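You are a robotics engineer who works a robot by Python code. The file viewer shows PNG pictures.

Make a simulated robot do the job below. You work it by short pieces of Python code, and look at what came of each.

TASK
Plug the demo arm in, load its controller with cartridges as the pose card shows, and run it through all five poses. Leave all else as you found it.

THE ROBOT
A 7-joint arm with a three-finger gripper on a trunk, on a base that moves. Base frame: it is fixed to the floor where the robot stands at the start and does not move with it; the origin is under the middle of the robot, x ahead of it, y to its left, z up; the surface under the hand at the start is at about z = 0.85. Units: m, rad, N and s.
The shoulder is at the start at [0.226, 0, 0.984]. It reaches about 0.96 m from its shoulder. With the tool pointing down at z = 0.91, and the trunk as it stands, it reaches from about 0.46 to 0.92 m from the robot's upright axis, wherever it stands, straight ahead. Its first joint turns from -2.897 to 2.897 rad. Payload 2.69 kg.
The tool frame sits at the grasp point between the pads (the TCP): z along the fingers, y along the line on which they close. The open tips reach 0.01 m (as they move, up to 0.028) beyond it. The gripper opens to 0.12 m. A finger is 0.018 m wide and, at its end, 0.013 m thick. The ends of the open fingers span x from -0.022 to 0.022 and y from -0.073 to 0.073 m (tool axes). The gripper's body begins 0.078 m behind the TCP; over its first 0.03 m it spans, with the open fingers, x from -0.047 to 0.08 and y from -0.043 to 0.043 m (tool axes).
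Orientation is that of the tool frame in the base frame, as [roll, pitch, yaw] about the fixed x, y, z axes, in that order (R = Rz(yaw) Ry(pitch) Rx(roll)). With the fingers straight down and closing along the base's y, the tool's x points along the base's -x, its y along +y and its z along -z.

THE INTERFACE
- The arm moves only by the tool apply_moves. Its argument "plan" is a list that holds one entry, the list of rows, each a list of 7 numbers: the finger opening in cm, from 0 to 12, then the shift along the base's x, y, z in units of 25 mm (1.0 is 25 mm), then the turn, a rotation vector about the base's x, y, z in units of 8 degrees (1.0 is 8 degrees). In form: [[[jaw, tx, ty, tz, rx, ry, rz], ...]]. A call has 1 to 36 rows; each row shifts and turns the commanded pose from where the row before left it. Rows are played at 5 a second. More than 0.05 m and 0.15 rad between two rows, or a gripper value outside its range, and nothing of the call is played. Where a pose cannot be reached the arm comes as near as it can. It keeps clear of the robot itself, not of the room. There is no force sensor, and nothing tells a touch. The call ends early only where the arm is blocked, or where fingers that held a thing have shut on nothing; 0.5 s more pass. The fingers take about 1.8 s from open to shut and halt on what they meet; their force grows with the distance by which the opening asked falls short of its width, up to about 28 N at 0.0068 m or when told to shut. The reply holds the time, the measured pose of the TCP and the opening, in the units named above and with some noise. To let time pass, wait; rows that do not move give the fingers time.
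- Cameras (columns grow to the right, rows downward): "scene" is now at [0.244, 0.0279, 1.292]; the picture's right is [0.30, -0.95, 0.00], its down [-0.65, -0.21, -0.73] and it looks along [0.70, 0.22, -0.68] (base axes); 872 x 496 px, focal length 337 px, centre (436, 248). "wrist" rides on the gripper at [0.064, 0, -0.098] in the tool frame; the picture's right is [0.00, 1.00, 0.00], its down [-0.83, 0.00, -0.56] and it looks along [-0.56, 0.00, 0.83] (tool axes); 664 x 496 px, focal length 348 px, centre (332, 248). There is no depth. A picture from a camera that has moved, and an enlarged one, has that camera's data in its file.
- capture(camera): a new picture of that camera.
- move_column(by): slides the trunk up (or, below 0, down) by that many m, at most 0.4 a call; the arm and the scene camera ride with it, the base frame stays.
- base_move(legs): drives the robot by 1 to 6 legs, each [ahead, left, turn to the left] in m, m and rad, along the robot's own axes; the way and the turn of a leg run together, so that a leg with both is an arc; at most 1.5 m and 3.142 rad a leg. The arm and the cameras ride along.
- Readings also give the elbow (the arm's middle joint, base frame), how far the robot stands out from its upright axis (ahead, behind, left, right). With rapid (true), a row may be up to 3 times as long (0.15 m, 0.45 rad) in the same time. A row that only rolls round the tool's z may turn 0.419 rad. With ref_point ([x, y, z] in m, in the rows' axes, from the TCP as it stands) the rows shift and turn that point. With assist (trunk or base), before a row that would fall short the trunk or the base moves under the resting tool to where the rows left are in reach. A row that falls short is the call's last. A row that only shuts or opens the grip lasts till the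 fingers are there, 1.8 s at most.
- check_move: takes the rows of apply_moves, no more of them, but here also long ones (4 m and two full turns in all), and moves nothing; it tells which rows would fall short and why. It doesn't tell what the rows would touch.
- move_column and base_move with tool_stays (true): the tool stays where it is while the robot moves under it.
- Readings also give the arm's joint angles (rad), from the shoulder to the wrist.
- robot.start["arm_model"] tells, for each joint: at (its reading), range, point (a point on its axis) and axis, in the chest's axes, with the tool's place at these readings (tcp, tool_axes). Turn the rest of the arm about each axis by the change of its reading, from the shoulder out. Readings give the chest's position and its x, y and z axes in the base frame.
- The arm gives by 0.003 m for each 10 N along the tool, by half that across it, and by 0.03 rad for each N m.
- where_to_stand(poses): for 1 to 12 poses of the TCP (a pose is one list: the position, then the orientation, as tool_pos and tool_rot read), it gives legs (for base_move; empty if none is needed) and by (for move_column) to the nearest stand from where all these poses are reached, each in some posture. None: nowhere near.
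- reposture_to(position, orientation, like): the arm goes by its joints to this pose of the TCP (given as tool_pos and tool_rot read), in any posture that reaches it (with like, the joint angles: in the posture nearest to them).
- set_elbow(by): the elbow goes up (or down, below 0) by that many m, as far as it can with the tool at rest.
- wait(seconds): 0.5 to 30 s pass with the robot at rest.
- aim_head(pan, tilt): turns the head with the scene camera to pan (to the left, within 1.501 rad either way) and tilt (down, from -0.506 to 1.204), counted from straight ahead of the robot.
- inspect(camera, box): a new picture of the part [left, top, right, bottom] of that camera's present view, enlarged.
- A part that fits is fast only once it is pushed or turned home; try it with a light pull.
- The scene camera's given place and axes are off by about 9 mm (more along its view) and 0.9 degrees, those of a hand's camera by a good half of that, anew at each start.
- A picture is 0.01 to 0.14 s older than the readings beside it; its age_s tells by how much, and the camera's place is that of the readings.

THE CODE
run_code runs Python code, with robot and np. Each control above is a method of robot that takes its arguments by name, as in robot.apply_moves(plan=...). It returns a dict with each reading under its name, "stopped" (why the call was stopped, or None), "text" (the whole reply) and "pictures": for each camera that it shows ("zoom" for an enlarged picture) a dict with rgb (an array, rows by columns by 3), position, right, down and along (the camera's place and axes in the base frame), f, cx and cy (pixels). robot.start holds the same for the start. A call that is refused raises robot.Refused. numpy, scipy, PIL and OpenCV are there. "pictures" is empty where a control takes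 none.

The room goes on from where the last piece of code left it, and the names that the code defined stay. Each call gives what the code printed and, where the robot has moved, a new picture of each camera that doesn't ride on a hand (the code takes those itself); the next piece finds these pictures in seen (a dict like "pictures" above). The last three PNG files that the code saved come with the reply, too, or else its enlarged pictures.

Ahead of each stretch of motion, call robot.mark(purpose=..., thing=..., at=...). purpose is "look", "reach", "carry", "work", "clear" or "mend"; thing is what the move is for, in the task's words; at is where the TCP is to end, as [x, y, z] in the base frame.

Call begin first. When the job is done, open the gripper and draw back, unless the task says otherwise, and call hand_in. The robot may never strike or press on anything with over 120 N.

Request:
begin()

```text
The code runs in /workdir/runs/start0.
clock: 0.0
tool_pos: [0.572, -0.0434, 1.0884]
tool_rot: [3.141, 0.0, -3.141]
finger_gap: 0.1198
joint angles: [-0.949, 1.991, 0.902, 1.859, 0.913, 2.011, 1.932]
elbow: [0.4324, 0.2424, 1.1517]
trunk travel left (down, up): [-0.561, 0.053]
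robot x, y, heading: [0.0008, -0.0, 0.0]
stands out: [0.619, 0.306, 0.313, 0.306]
chest position: [0.1258, -0.0, 0.9839]
chest axes: [[1.0, 0.0, 0.0], [0.0, 1.0, 0.0], [0.0, 0.0, 1.0]]
head pan, tilt: [0.307, 0.747]
at 0 s; pictures: scene
```

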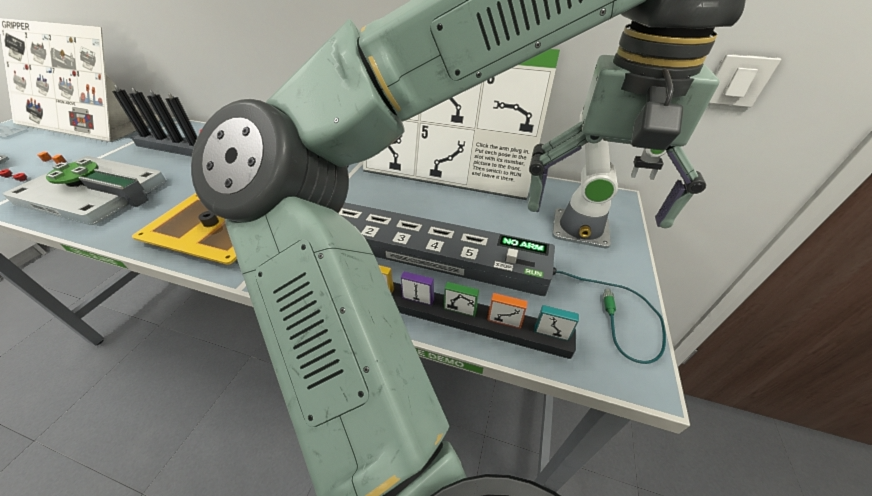

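```python
import cv2, json
from PIL import Image
print({k:v for k,v in robot.start.items() if k not in('pictures',)})
def save(p,name):
    Image.fromarray(np.asarray(p['rgb']).astype(np.uint8)).save(name)
r=robot.capture(camera='wrist'); W0=r['pictures']['wrist']; save(W0,'w0.png')
print({k:v for k,v in W0.items() if k!='rgb'})
r=robot.inspect(camera='scene',box=[340,40,580,210]); save(r['pictures']['zoom'],'z1.png')
r=robot.inspect(camera='scene',box=[340,190,680,380]); save(r['pictures']['zoom'],'z2.png')
print({k:v for k,v in r['pictures']['zoom'].items() if k!='rgb'})
```

```text
{'stopped': None, 'text': 'clock: 0.0\ntool_pos: [0.572, -0.0434, 1.0884]\ntool_rot: [3.141, 0.0, -3.141]\nfinger_gap: 0.1198\njoint angles: [-0.949, 1.991, 0.902, 1.859, 0.913, 2.011, 1.932]\nelbow: [0.4324, 0.2424, 1.1517]\ntrunk travel left (down, up): [-0.561, 0.053]\nrobot x, y, heading: [0.0008, -0.0, 0.0]\nstands out: [0.619, 0.306, 0.313, 0.306]\nchest position: [0.1258, -0.0, 0.9839]\nchest axes: [[1.0, 0.0, 0.0], [0.0, 1.0, 0.0], [0.0, 0.0, 1.0]]\nhead pan, tilt: [0.307, 0.747]', 'clock': 0.0, 'tool_pos': [0.572, -0.0434, 1.0884], 'tool_rot': [3.141, 0.0, -3.141], 'finger_gap': 0.1198, 'joint angles': [-0.949, 1.991, 0.902, 1.859, 0.913, 2.011, 1.932], 'elbow': [0.4324, 0.2424, 1.1517], 'trunk travel left (down, up)': [-0.561, 0.053], 'robot x, y, heading': [0.0008, -0.0, 0.0], 'stands out': [0.619, 0.306, 0.313, 0.306], 'chest position': [0.1258, -0.0, 0.9839], 'chest axes': [[1.0, 0.0, 0.0], [0.0, 1.0, 0.0], [0.0, 0.0, 1.0]], 'head pan, tilt': [0.307, 0.747], 'arm_model': {'at': [-0.94946, 1.99212, 0.90234, 1.85947, 0.91316, 2.00992, 1.93173], 'range': [[-2.86234, 2.86234], [-1.15192, 2.16421], [-2.56563, 2.56563], [0.03491, 2.56563], [-2.86234, 2.86234], [-2.00713, 2.00713], [-3.00197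, 3.00197]], 'point': [[0.1, 0.0, 0.1], [0.1, 0.0, 0.0], [0.1574, 0.0801, 0.0442], [0.3085, 0.2437, 0.1672], [0.3682, 0.1646, 0.2358], [0.4463, -0.0426, 0.34], [0.4463, -0.0427, 0.27]], 'axis': [[0.0, 0.0, -1.0], [0.8131, -0.5821, 0.0], [0.5312, 0.742, 0.409], [0.6908, -0.0998, -0.7161], [0.319, -0.8467, 0.4258], [0.9358, 0.3526, 0.0001], [0.0003, -0.0006, -1.0]], 'slides': [False, False, False, False, False, False, False], 'tcp': [0.4463, -0.0428, 0.1046], 'tool_axes': [[-1.0, 0.0006, -0.0003], [0.0006, 1.0, -0.0006], [0.0003, -0.0006, -1.0]]}}
{'position': array([ 0.5077, -0.0424,  1.1864]), 'right': array([-0.0038,  1.    , -0.0012]), 'down': array([0.8321, 0.0039, 0.5547]), 'along': array([ 0.5547,  0.0011, -0.8321]), 'f': 348.1, 'cx': 332.0, 'cy': 248.0, 'age_s': 0.026}
{'position': array([0.244 , 0.0279, 1.292 ]), 'right': array([ 0.3017, -0.9534,  0.    ]), 'down': array([-0.6479, -0.2051, -0.7336]), 'along': array([ 0.6994,  0.2214, -0.6796]), 'f': 863.5, 'cx': 246.2, 'cy': 153.1, 'age_s': 0.018}
at 0 s; pictures: w0.png, z1.png, z2.png
```

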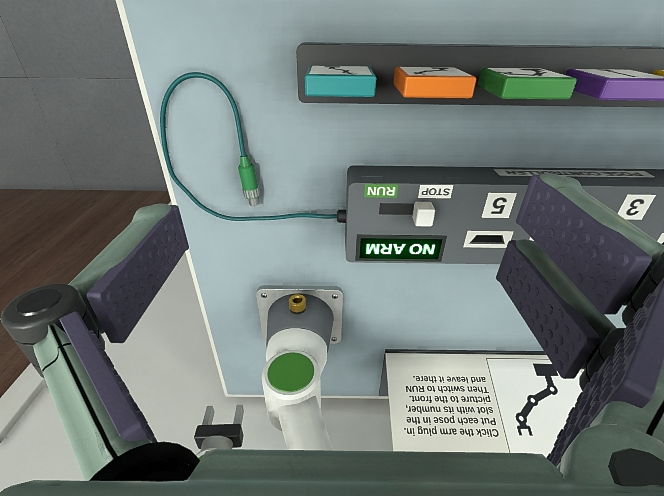

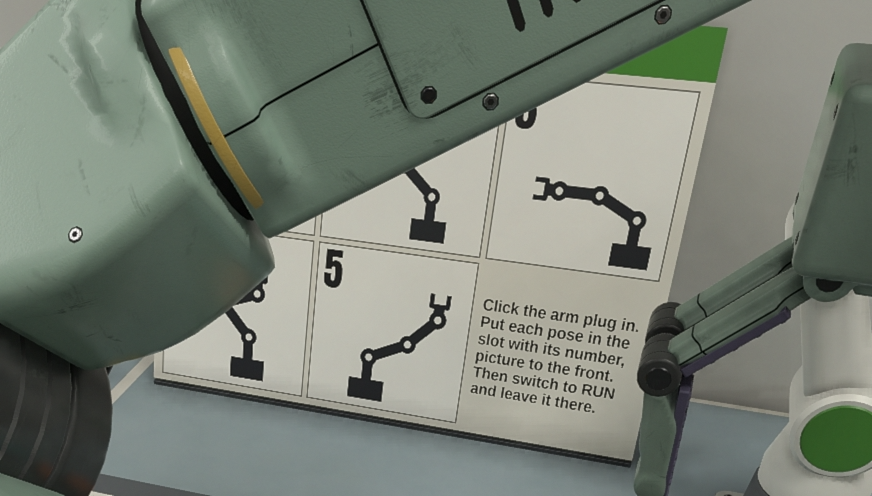

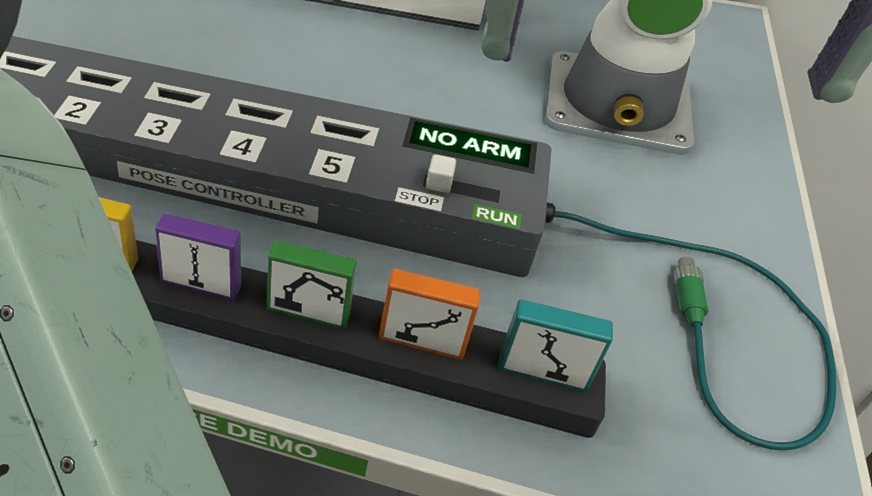

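```python
S0=robot.capture(camera='scene')['pictures']['scene']
def zoom(cam,box,name):
    p=robot.inspect(camera=cam,box=box)['pictures']['zoom']; save(p,name); return p
Wp=zoom('wrist',[200,140,310,222],'a.png')
Ws=zoom('wrist',[245,270,355,352],'b.png')
Wc=zoom('wrist',[290,30,500,187],'c.png')
for p in (Wp,Ws,Wc): print(p['rgb'].shape,{k:v for k,v in p.items() if k!='rgb'})
```

```text
(496, 664, 3) {'position': array([ 0.5077, -0.0424,  1.1864]), 'right': array([-0.0038,  1.    , -0.0012]), 'down': array([0.8321, 0.0039, 0.5547]), 'along': array([ 0.5547,  0.0011, -0.8321]), 'f': 2101.4, 'cx': 796.8, 'cy': 652.4, 'age_s': 0.026}
(496, 664, 3) {'position': array([ 0.5077, -0.0424,  1.1864]), 'right': array([-0.0038,  1.    , -0.0012]), 'down': array([0.8321, 0.0039, 0.5547]), 'along': array([ 0.5547,  0.0011, -0.8321]), 'f': 2101.4, 'cx': 525.2, 'cy': -132.3, 'age_s': 0.026}
(496, 664, 3) {'position': array([ 0.5077, -0.0424,  1.1864]), 'right': array([-0.0038,  1.    , -0.0012]), 'down': array([0.8321, 0.0039, 0.5547]), 'along': array([ 0.5547,  0.0011, -0.8321]), 'f': 1099.8, 'cx': 133.0, 'cy': 688.7, 'age_s': 0.026}
at 0 s; pictures: a.png, b.png, c.png
```

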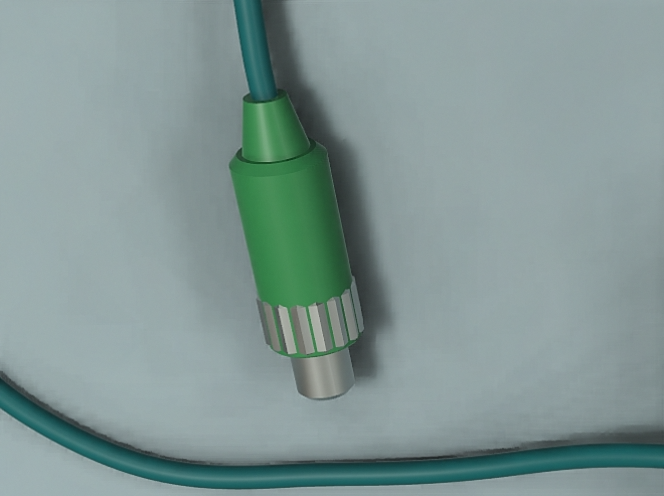

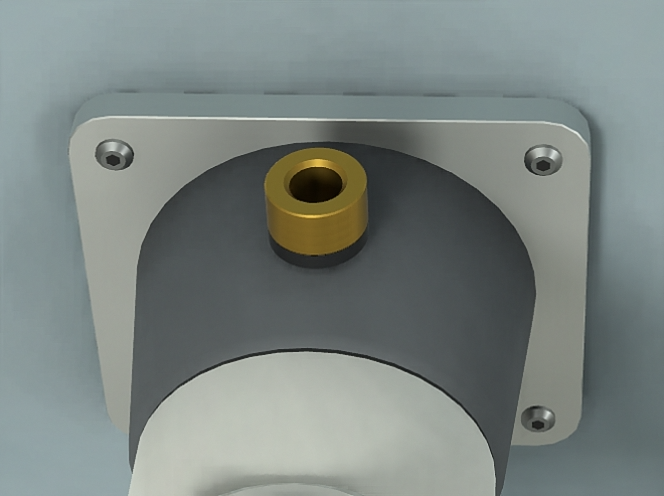

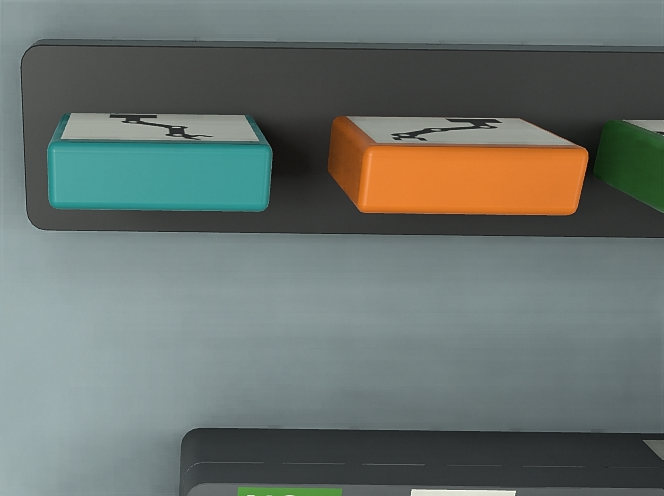

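```python
Sp=zoom('scene',[540,265,685,347],'a.png')
Ss=zoom('scene',[510,180,655,262],'b.png')
Sc=zoom('scene',[450,280,595,362],'c.png')
for p in (Sp,Ss,Sc): print(p['rgb'].shape,{k:v for k,v in p.items() if k!='rgb'})
```

```text
(496, 872, 3) {'position': array([0.244 , 0.0279, 1.292 ]), 'right': array([ 0.3017, -0.9534,  0.    ]), 'down': array([-0.6479, -0.2051, -0.7336]), 'along': array([ 0.6994,  0.2214, -0.6796]), 'f': 2024.7, 'cx': -625.4, 'cy': -100.8, 'age_s': 0.018}
(496, 872, 3) {'position': array([0.244 , 0.0279, 1.292 ]), 'right': array([ 0.3017, -0.9534,  0.    ]), 'down': array([-0.6479, -0.2051, -0.7336]), 'along': array([ 0.6994,  0.2214, -0.6796]), 'f': 2024.7, 'cx': -445.0, 'cy': 410.4, 'age_s': 0.018}
(496, 872, 3) {'position': array([0.244 , 0.0279, 1.292 ]), 'right': array([ 0.3017, -0.9534,  0.    ]), 'down': array([-0.6479, -0.2051, -0.7336]), 'along': array([ 0.6994,  0.2214, -0.6796]), 'f': 2024.7, 'cx': -84.2, 'cy': -191.0, 'age_s': 0.018}
at 0 s; pictures: a.png, b.png, c.png
```

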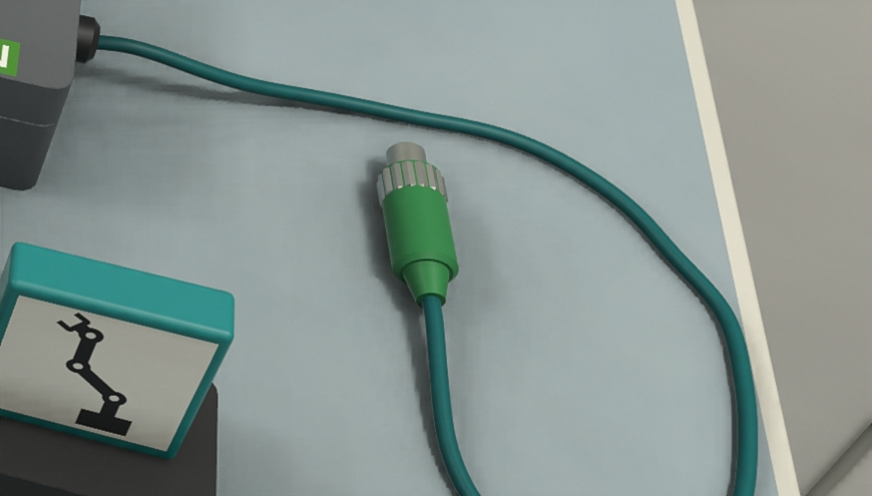

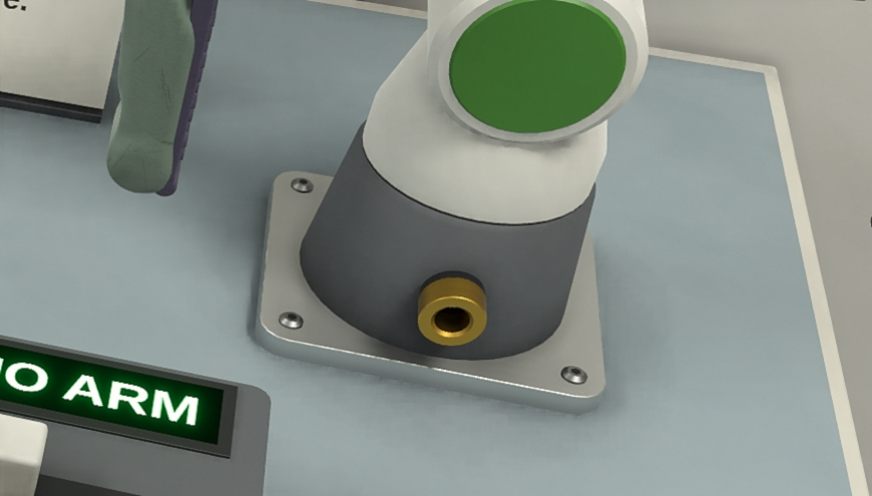

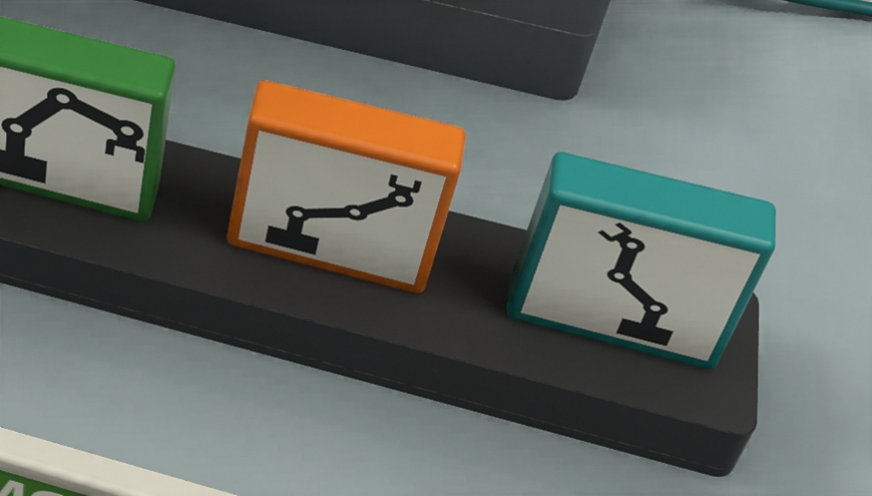

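```python
from scipy.spatial.transform import Rotation as Rot
np.set_printoptions(precision=4,suppress=True)
def ray(p,u,v):
    d=np.array(p['along'])+np.array(p['right'])*(u-p['cx'])/p['f']+np.array(p['down'])*(v-p['cy'])/p['f']
    return np.array(p['position']),d/np.linalg.norm(d)
def tri(*obs):
    A=np.zeros((3,3));b=np.zeros(3);R=[]
    for p,u,v in obs:
        o,d=ray(p,u,v);M=np.eye(3)-np.outer(d,d);A+=M;b+=M@o;R.append((o,M))
    x=np.linalg.solve(A,b)
    return x,[round(float(np.linalg.norm(M@(x-o))),4) for o,M in R]
def onz(p,u,v,z):
    o,d=ray(p,u,v);return o+d*(z-o[2])/d[2]
def proj(p,X):
    d=np.array(X)-np.array(p['position']);w=d@np.array(p['along'])
    return np.array([p['cx']+p['f']*(d@np.array(p['right']))/w,p['cy']+p['f']*(d@np.array(p['down']))/w])
print('socket',tri((Ws,316,182),(Ss,452,319)))
print('screw -y',tri((Ws,114,157),(Ss,574,374)))
print('screw +y',tri((Ws,543,162),(Ss,291,319)))
print('screw +y far',tri((Ws,538,422),(Ss,302,184)))
print('plug cable',tri((Wp,264,97),(Sp,431,299)))
print('plug tip',tri((Wp,326,388),(Sp,405,153)))
print('teal top front -y',tri((Wc,50,146),(Sc,772,248)))
print('teal top front +y',tri((Wc,270,148),(Sc,551,195)))
print('orange top front -y',tri((Wc,366,149),(Sc,461,172)))
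print('orange top front +y',tri((Wc,587,150),(Sc,251,123)))
print('table corner',tri((W0,226,397),(S0,639,191)))
```

```text
socket (array([ 0.7569, -0.0821,  0.9094]), [0.004, 0.004])
screw -y (array([ 0.7765, -0.1248,  0.8818]), [0.0043, 0.0043])
screw +y (array([ 0.7695, -0.0415,  0.8892]), [0.0036, 0.0036])
screw +y far (array([ 0.8325, -0.0412,  0.8961]), [0.003, 0.003])
plug cable (array([ 0.6143, -0.1281,  0.8735]), [0.0046, 0.0046])
plug tip (array([ 0.6634, -0.1246,  0.8733]), [0.0046, 0.0046])
teal top front -y (array([ 0.5395, -0.0645,  0.9324]), [0.0048, 0.0048])
teal top front +y (array([ 0.5391, -0.0187,  0.9341]), [0.0048, 0.0048])
orange top front -y (array([0.5387, 0.0007, 0.9356]), [0.0051, 0.0051])
orange top front +y (array([0.5385, 0.0463, 0.9361]), [0.0048, 0.0048])
table corner (array([ 0.9644, -0.1987,  0.8885]), [0.0049, 0.0049])
at 0 s; pictures: none, as the robot has not moved
```

```python
Sg=zoom('scene',[480,20,880,248],'a.png')
Wd=zoom('wrist',[170,270,400,442],'b.png')
Wk=zoom('wrist',[340,150,540,300],'c.png')
print('disc',tri((W0,291,372),(Ss,538,65)))
```

```text
Traceback (most recent call last):
  File "code5", line 1, in <module>
    Sg=zoom('scene',[480,20,880,248],'a.png')
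  File "code2", line 3, in zoom
    p=robot.inspect(camera=cam,box=box)['pictures']['zoom']; save(p,name); return p
      ~~~~~~~~~~~~~^^^^^^^^^^^^^^^^^^^^
Refused: 880 is not a number from 0 to 872
at 0 s; pictures: none, as the robot has not moved
```

```python
Sg=zoom('scene',[450,20,850,248],'a.png')
Wd=zoom('wrist',[170,290,400,462],'b.png')
Wk=zoom('wrist',[340,150,540,300],'c.png')
print('disc',tri((W0,291,372),(Ss,538,65)))
```

```text
disc (array([ 0.7616, -0.0803,  0.9944]), [0.004, 0.004])
at 0 s; pictures: a.png, b.png, c.png
```

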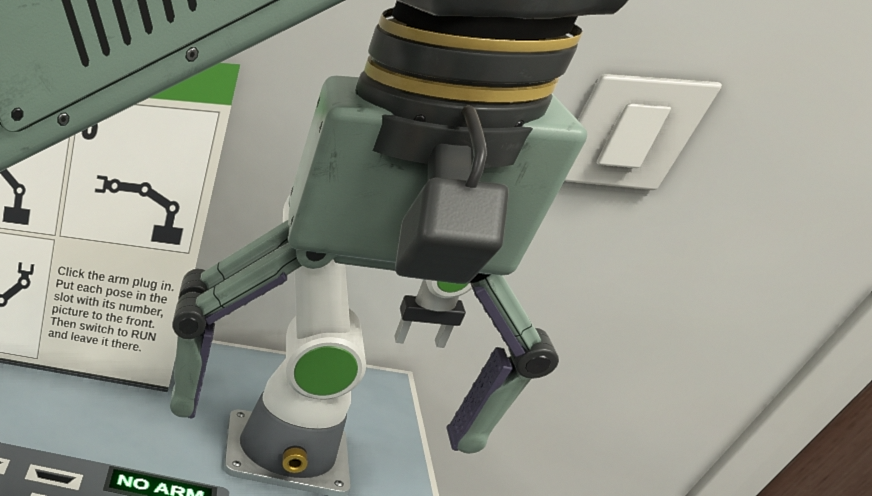

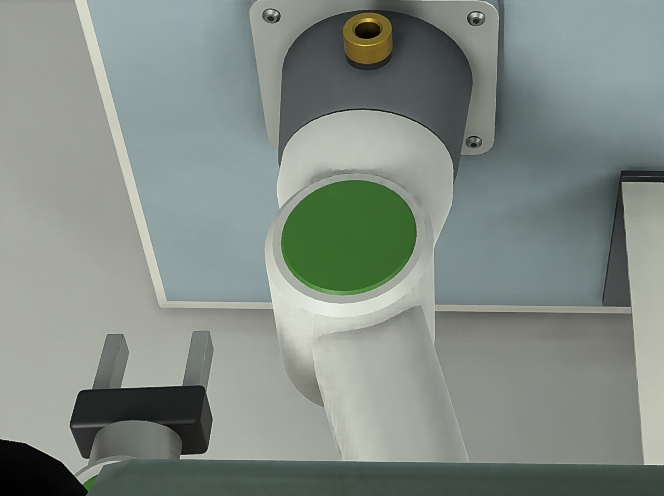

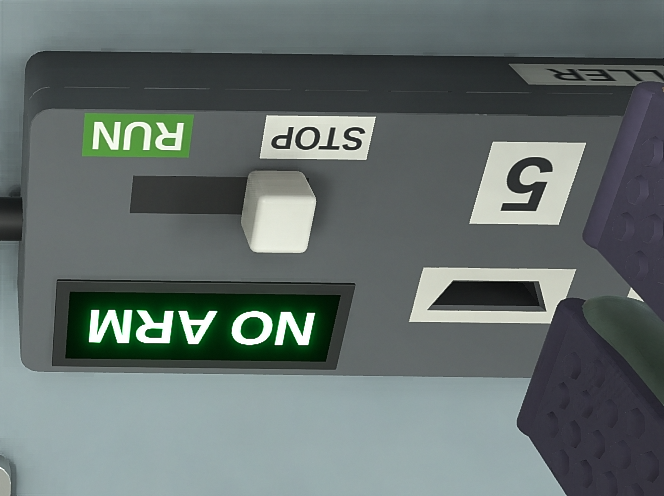

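```python
R0=np.diag([-1.,1.,-1.])
def Rtool(yaw=0,tilt=0,roll=0):
    # tilt>0: fingers point ahead ; roll about forward axis ; yaw about z (deg)
    return (Rot.from_euler('z',yaw,degrees=True)*Rot.from_euler('x',roll,degrees=True)*Rot.from_euler('y',-tilt,degrees=True)).as_matrix()@R0
def pose_of(r): return np.array(r['tool_pos']),Rot.from_euler('xyz',r['tool_rot']).as_matrix()
ST={'p':np.array(robot.start['tool_pos']),'R':pose_of(robot.start)[1],'jaw':12.0}
def mkrows(poses,jaws):
    p,R=ST['p'],ST['R'];rows=[]
    for (q,Q),j in zip(poses,jaws):
        rv=Rot.from_matrix(Q@R.T).as_rotvec()
        rows.append([float(j)]+list(map(float,(q-p)/0.025))+list(map(float,np.degrees(rv)/8)))
        p,R=q,Q
    return rows
def plan(pts,R=None,jaw=None,speed=0.12,n=None,blend=0.02,rot_span=(0,1),jaw_span=(0,1)):
    P=[ST['p']]+[np.array(q,float) for q in pts]
    D=[P[0]]
    for i in range(1,len(P)-1):
        a,b,c=P[i-1],P[i],P[i+1]
        la,lc=np.linalg.norm(b-a),np.linalg.norm(c-b)
        s=b+(a-b)/la*min(blend,la/2); e=b+(c-b)/lc*min(blend,lc/2)
        for t in np.linspace(0,1,15): D.append((1-t)**2*s+2*t*(1-t)*b+t*t*e)
    D.append(P[-1]);D=np.array(D)
    L=np.r_[0,np.cumsum(np.linalg.norm(np.diff(D,axis=0),axis=1)+1e-9)]
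    R=ST['R'] if R is None else R; jaw=ST['jaw'] if jaw is None else jaw
    rv=Rot.from_matrix(R@ST['R'].T).as_rotvec()
    if n is None: n=int(max(2,np.ceil(L[-1]/speed*5),np.ceil(np.linalg.norm(rv)/0.07/(rot_span[1]-rot_span[0]))))
    poses=[];jaws=[]
    for k in range(1,n+1):
        t=k/n; s=0.25*t+0.75*(3*t*t-2*t**3)
        q=np.array([np.interp(s*L[-1],L,D[:,i]) for i in range(3)])
        sr=np.clip((s-rot_span[0])/(rot_span[1]-rot_span[0]),0,1); sj=np.clip((s-jaw_span[0])/(jaw_span[1]-jaw_span[0]),0,1)
        poses.append((q,Rot.from_rotvec(rv*sr).as_matrix()@ST['R'])); jaws.append(ST['jaw']+(jaw-ST['jaw'])*sj)
    return poses,jaws
def run(pl,**kw):
    poses,jaws=pl
    r=robot.apply_moves(plan=[mkrows(poses,jaws)],**kw)
    ST['p'],ST['R'],ST['jaw']=poses[-1][0],poses[-1][1],jaws[-1]
    p,R=pose_of(r)
    print('stopped',r['stopped'],'pos',p,'err mm',(p-ST['p'])*1000,'rot err deg',np.degrees(Rot.from_matrix(R@ST['R'].T).as_rotvec()),'gap',r['finger_gap'])
    if r['stopped']: print(r['text']); ST['p'],ST['R']=p,R
    ST['last']=r
    return r
def chk(pl): print(robot.check_move(plan=[mkrows(*pl)])['text'])
for z in (0.858,0.865):
    print(z,[onz(Wp,u,v,z) for u,v in((264,97),(278,158),(317,340),(326,388))])
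print('demo gripper',tri((Wd,113,338),(Sg,441,346)),tri((Wd,201,335),(Sg,401,342)))
pl=plan([[0.615,-0.131,0.965]],Rtool(5,10),3.6)
chk(pl)
r=robot.capture(camera='wrist');print(r['text'])
```

```text
0.858 [array([ 0.6204, -0.1275,  0.858 ]), array([ 0.6305, -0.1266,  0.858 ]), array([ 0.6628, -0.1242,  0.858 ]), array([ 0.6719, -0.1238,  0.858 ])]
0.865 [array([ 0.618 , -0.1257,  0.865 ]), array([ 0.6279, -0.1248,  0.865 ]), array([ 0.6595, -0.1225,  0.865 ]), array([ 0.6684, -0.122 ,  0.865 ])]
demo gripper (array([ 0.828 , -0.1665,  0.9897]), [0.0043, 0.0043]) (array([ 0.786 , -0.1255,  1.0122]), [0.0047, 0.0047])
every row is in reach
taken
at 0 s; pictures: scene
```

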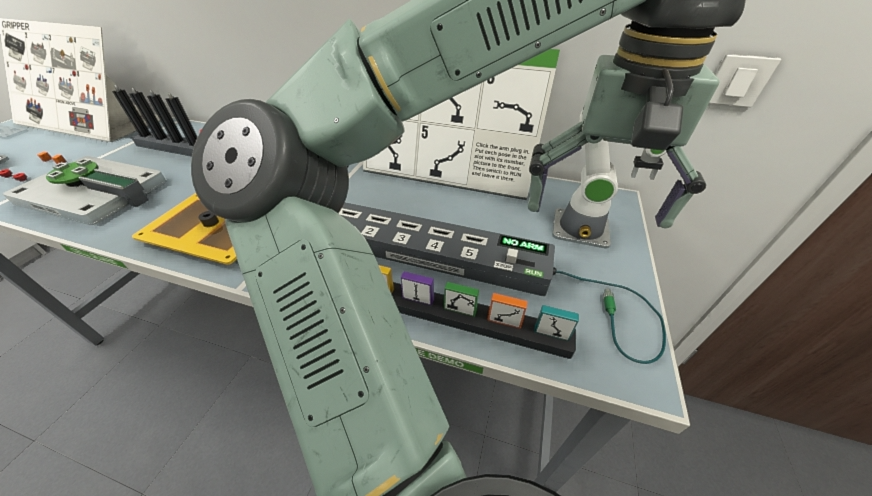

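```python
def mosaic(cam,k=4):
    r=robot.capture(camera=cam);b=r['pictures'][cam];H,Wd_=b['rgb'].shape[:2]
    out=np.zeros((H*k,Wd_*k,3),np.uint8);info=[]
    for i in range(k):
        for j in range(k):
            box=[j*Wd_//k,i*H//k,(j+1)*Wd_//k,(i+1)*H//k]
            p=robot.inspect(camera=cam,box=box)['pictures']['zoom']
            out[i*H:(i+1)*H,j*Wd_:(j+1)*Wd_]=p['rgb'];info.append((p['f'],p['cx']+j*Wd_,p['cy']+i*H))
    info=np.array(info)
    m=dict(b);m['rgb']=out;m['f'],m['cx'],m['cy']=info.mean(0)
    m['read']={k_:v for k_,v in r.items() if k_ not in('pictures','text')};m['cmd']=(ST['p'].copy(),ST['R'].copy())
    if info.std(0).max()>0.3: print('tile spread',info.std(0))
    return m
M={}
M['w0']=mosaic('wrist');M['s0']=mosaic('scene')
print({k:v for k,v in M['w0'].items() if k!='rgb'})
def crop(m,box,name=None,scale=1,marks=()):
    l,t,r_,b=map(int,box);im=m['rgb'][t:b,l:r_]
    im=cv2.resize(im,None,fx=scale,fy=scale,interpolation=cv2.INTER_CUBIC if scale>1 else cv2.INTER_AREA)
    q={k:v for k,v in m.items()};q['rgb']=im.copy();q['f']=m['f']*scale;q['cx']=(m['cx']-l)*scale;q['cy']=(m['cy']-t)*scale
    if name: save(q,name)
    return q
crop(M['w0'],[0,0,2656,1984],'a.png',0.5)
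```

```text
{'position': array([ 0.5077, -0.0424,  1.1864]), 'right': array([-0.0038,  1.    , -0.0012]), 'down': array([0.8321, 0.0039, 0.5547]), 'along': array([ 0.5547,  0.0011, -0.8321]), 'f': np.float64(1392.5), 'cx': np.float64(1328.0), 'cy': np.float64(992.0), 'age_s': 0.026, 'read': {'stopped': None, 'taken': ''}, 'cmd': (array([ 0.572 , -0.0434,  1.0884]), array([[-1.    , -0.0006, -0.    ],
       [-0.0006,  1.    ,  0.0006],
       [ 0.    ,  0.0006, -1.    ]]))}
at 0 s; pictures: a.png
```

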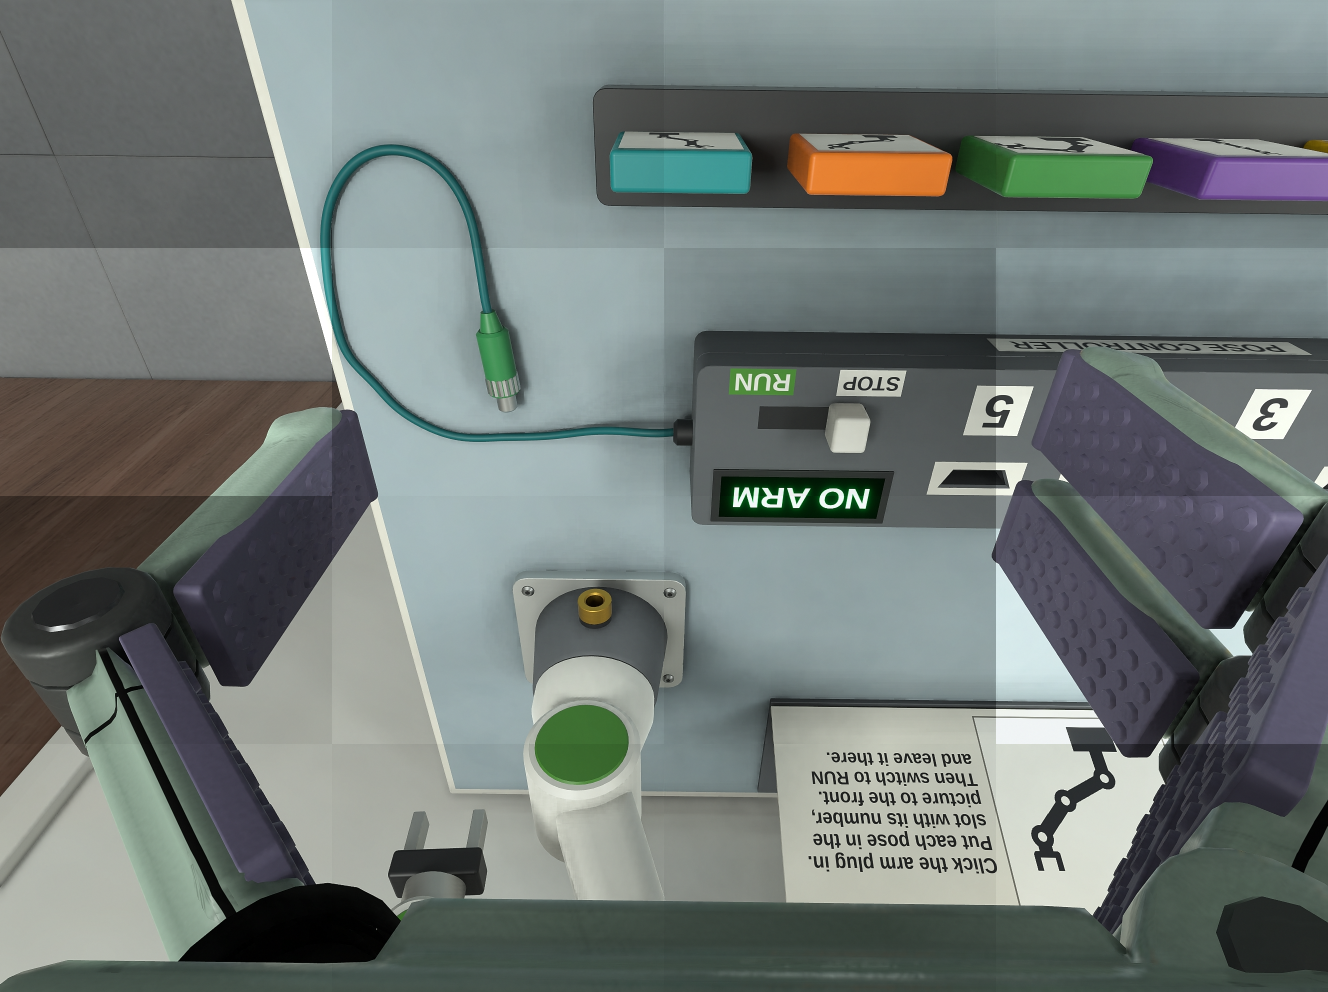

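```python
robot.mark(purpose='reach',thing='arm plug',at=[0.637,-0.126,0.88])
r=run(plan([[0.622,-0.128,0.955]],Rtool(4.5,10),3.6,n=10))
print(r['text'])
M['w1']=mosaic('wrist');M['s1']=mosaic('scene');M['w1']['read']=r
print({k:v for k,v in M['w1'].items() if k not in('rgb','read')})
crop(M['w1'],[0,0,2656,1984],'a.png',0.5)
```

```text
stopped None pos [ 0.6238 -0.127   0.9539] err mm [ 1.8  1.  -1.1] rot err deg [ 0.0738  0.2088 -0.0386] gap 0.0356
clock: 2.4
tool_pos: [0.6238, -0.127, 0.9539]
tool_rot: [3.14, 0.171, -3.064]
finger_gap: 0.0356
joint angles: [-0.784, 1.932, 1.204, 2.061, 1.248, 1.679, 1.709]
elbow: [0.4818, 0.2105, 1.1244]
joints allow a turn about the tool's z of: [1.222, -4.712]
trunk travel left (down, up): [-0.561, 0.053]
robot x, y, heading: [0.0008, -0.0, 0.0]
stands out: [0.656, 0.306, 0.306, 0.306]
chest position: [0.1259, -0.0, 0.9838]
chest axes: [[1.0, 0.0, -0.0001], [0.0, 1.0, 0.0001], [0.0001, -0.0001, 1.0]]
head pan, tilt: [0.307, 0.747]
{'position': array([ 0.543 , -0.1332,  1.0403]), 'right': array([-0.0815,  0.9967,  0.0009]), 'down': array([0.7214, 0.0584, 0.6901]), 'along': array([ 0.6878,  0.0568, -0.7237]), 'f': np.float64(1392.5), 'cx': np.float64(1328.0), 'cy': np.float64(992.0), 'age_s': 0.025, 'cmd': (array([ 0.622, -0.128,  0.955]), array([[-0.9818, -0.0785,  0.1731],
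       [-0.0773,  0.9969,  0.0136],
       [-0.1736, -0.    , -0.9848]]))}
at 2 s; pictures: scene, a.png
```

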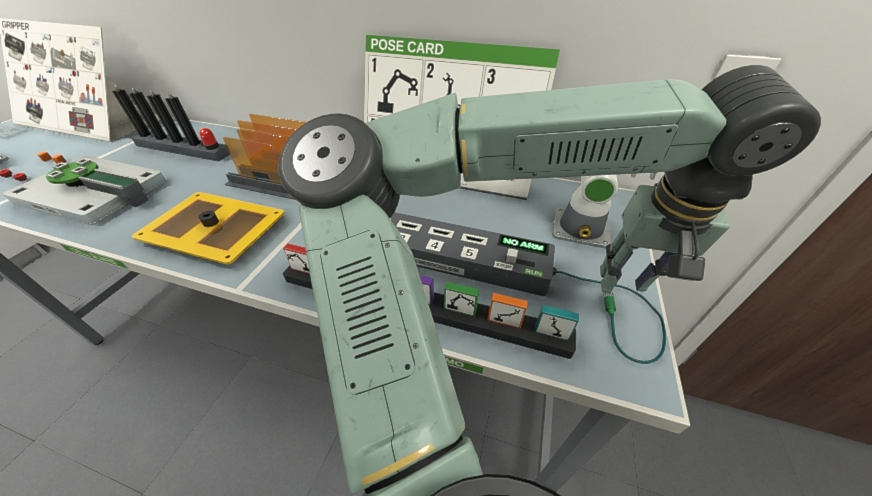

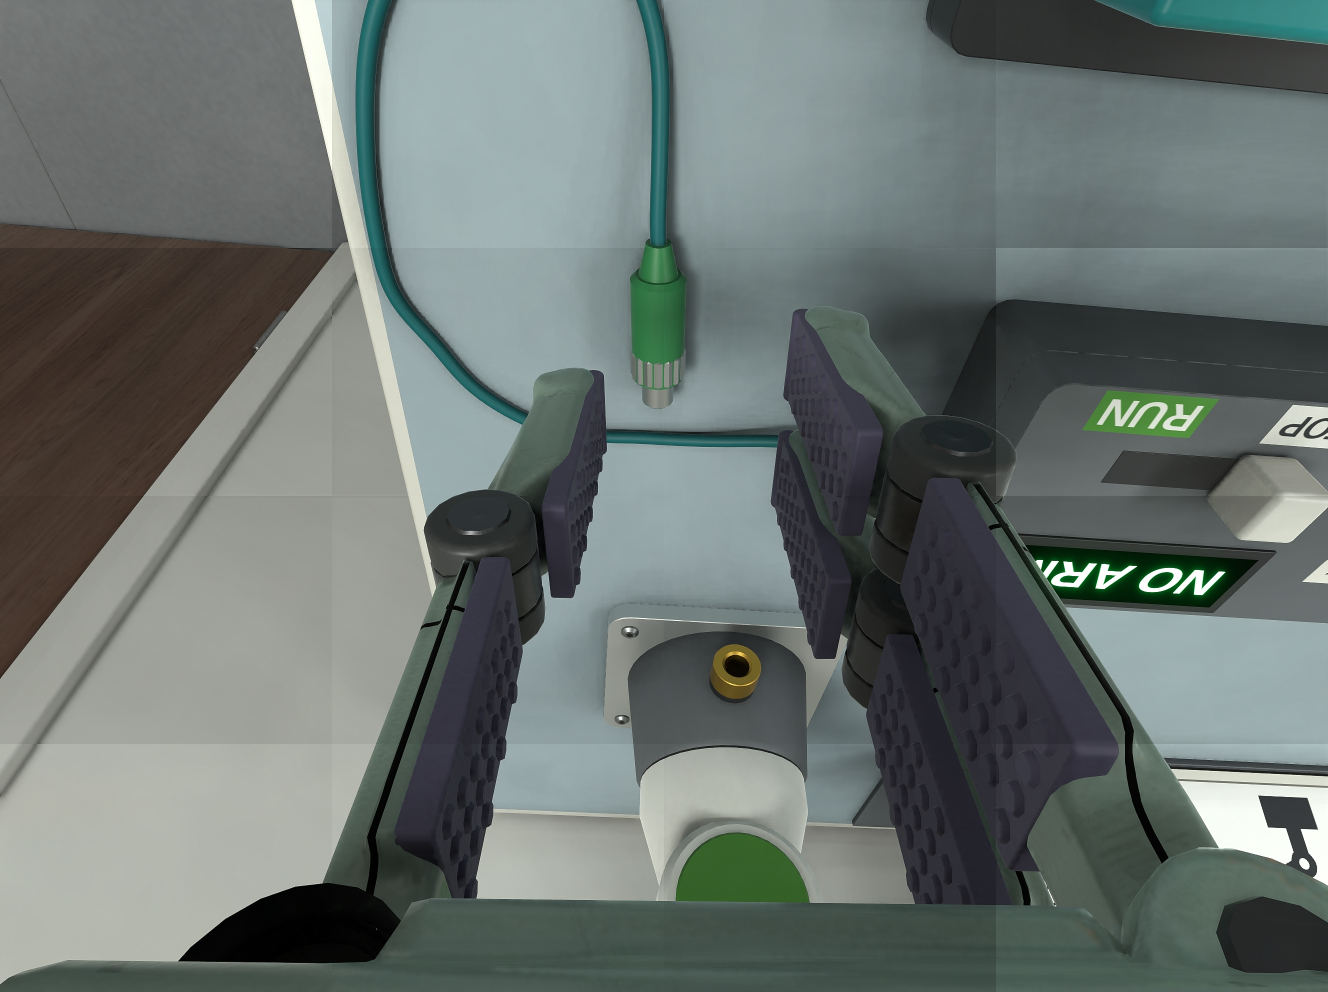

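```python
C1=zoom('scene',[355,30,525,127],'a.png')
C2=zoom('scene',[230,215,375,297],'b.png')
F1=crop(M['w1'],[1000,560,1800,1360],'c.png',1.5)
```

```text
at 2 s; pictures: a.png, b.png, c.png
```

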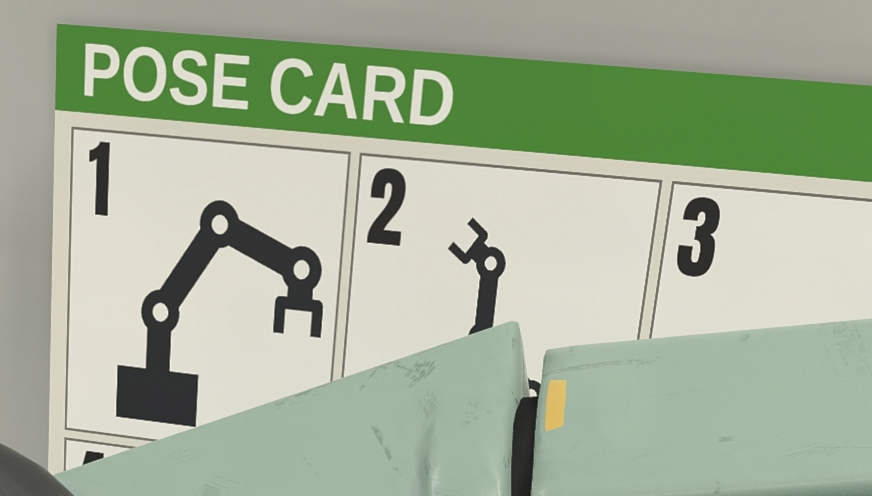

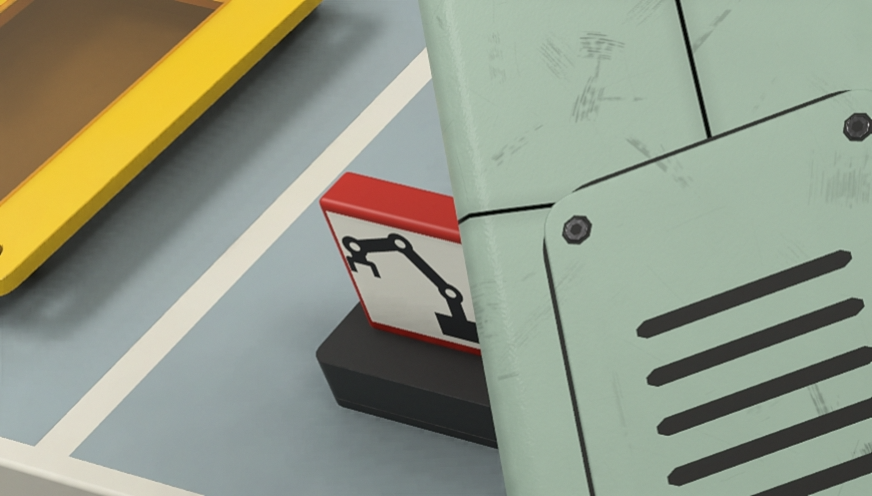

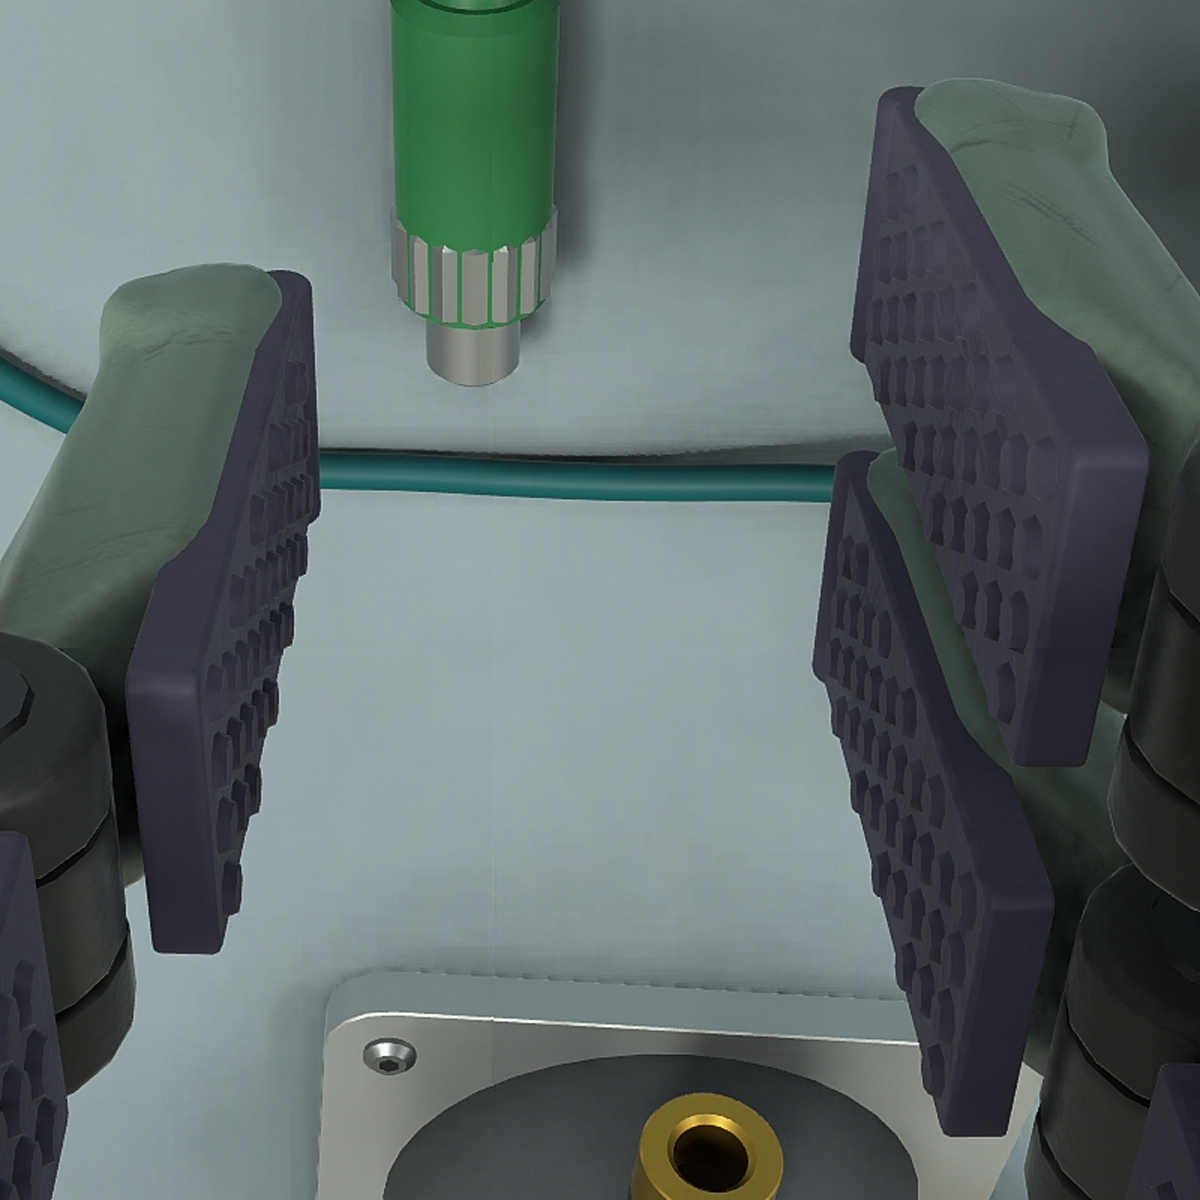

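```python
def subpix(m,u,v,w=6):
    g=cv2.cvtColor(m['rgb'],cv2.COLOR_RGB2GRAY).astype(np.float32)
    c=np.array([[[u-0.5,v-0.5]]],np.float32)
    cv2.cornerSubPix(g,c,(w,w),(-1,-1),(3,50,0.001))
    return c[0,0]+0.5
OBS={}
def add(name,view,u,v,ref=0):
    if ref: u,v=subpix(M[view],u,v,ref)
    OBS.setdefault(name,{})[view]=(float(u),float(v))
def sheet(items,name,h=24,s=3,cols=9):
    T=[]
    for n,vw in items:
        u,v=OBS[n][vw];im=cv2.getRectSubPix(M[vw]['rgb'],(2*h,2*h),(u-0.5,v-0.5))
        im=cv2.resize(im,None,fx=s,fy=s,interpolation=cv2.INTER_CUBIC)
        cv2.drawMarker(im,(h*s,h*s),(255,0,0),cv2.MARKER_CROSS,14,1)
        cv2.putText(im,n+' '+vw,(2,12),0,0.42,(255,255,0),1);T.append(im)
    while len(T)%cols:T.append(np.zeros_like(T[0]))
    Image.fromarray(np.vstack([np.hstack(T[i:i+cols]) for i in range(0,len(T),cols)])).save(name)
# corner order: a=(-x,-y) b=(-x,+y) c=(+x,+y) d=(+x,-y)
for n,pts in dict(run=[(731,369),(797,370),(793,395),(729,394)],stop=[(840,370),(906,371),(901,397),(836,396)],l5=[(975,386),(1033,387),(1022,436),(963,435)],b5=[(935,462),(1027,463),None,(927,494)],l3=[(1255,389),(1314,390),(1292,439),(1235,438)],trk=[(759,406),None,None,(757,429)],c5=[(1066,727),(1109,728),(1117,751),(1073,750)]).items():
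    for c,p in zip('abcd',pts):
        if p: add(n+c,'w0',2*p[0],2*p[1],6)
for n,pts in dict(run=[(1104,391),(1218,398),(1193,437),(1083,430)],stop=[None,None,None,(1260,442)],trk=[(1121,451),None,None,(1101,483)],c5=[(1258,796),(1309,798),(1319,828),(1266,825)]).items():
    for c,p in zip('abcd',pts):
        if p: add(n+c,'w1',2*p[0],2*p[1],7)
def conv(p,u,v,m): return (m['cx']+(u-p['cx'])*m['f']/p['f'], m['cy']+(v-p['cy'])*m['f']/p['f'])
add('scra','w0',*conv(Ws,113.5,158.5,M['w0']));add('scrb','w0',*conv(Ws,544,164,M['w0']));add('scrc','w0',*conv(Ws,539,423,M['w0']))
add('scra','w1',*conv(F1,388,1064,M['w1']))
add('sock','w0',*conv(Ws,316,181.5,M['w0']));add('sock','w1',*conv(F1,711,1152,M['w1']))
add('scra','s0',*conv(Ss,574,372.5,M['s0']));add('scrb','s0',*conv(Ss,291,318,M['s0']));add('scrc','s0',*conv(Ss,302,183,M['s0']));add('sock','s0',*conv(Ss,452,319,M['s0']))
sheet([(n,v) for n in OBS for v in OBS[n]],'a.png')
K0=crop(M['s0'],[1340,780,2300,1200],'b.png',1.5)
G1=crop(M['s1'],[2340,900,2860,1300],'c.png',2.5)
```

```text
at 2 s; pictures: a.png, b.png, c.png
```

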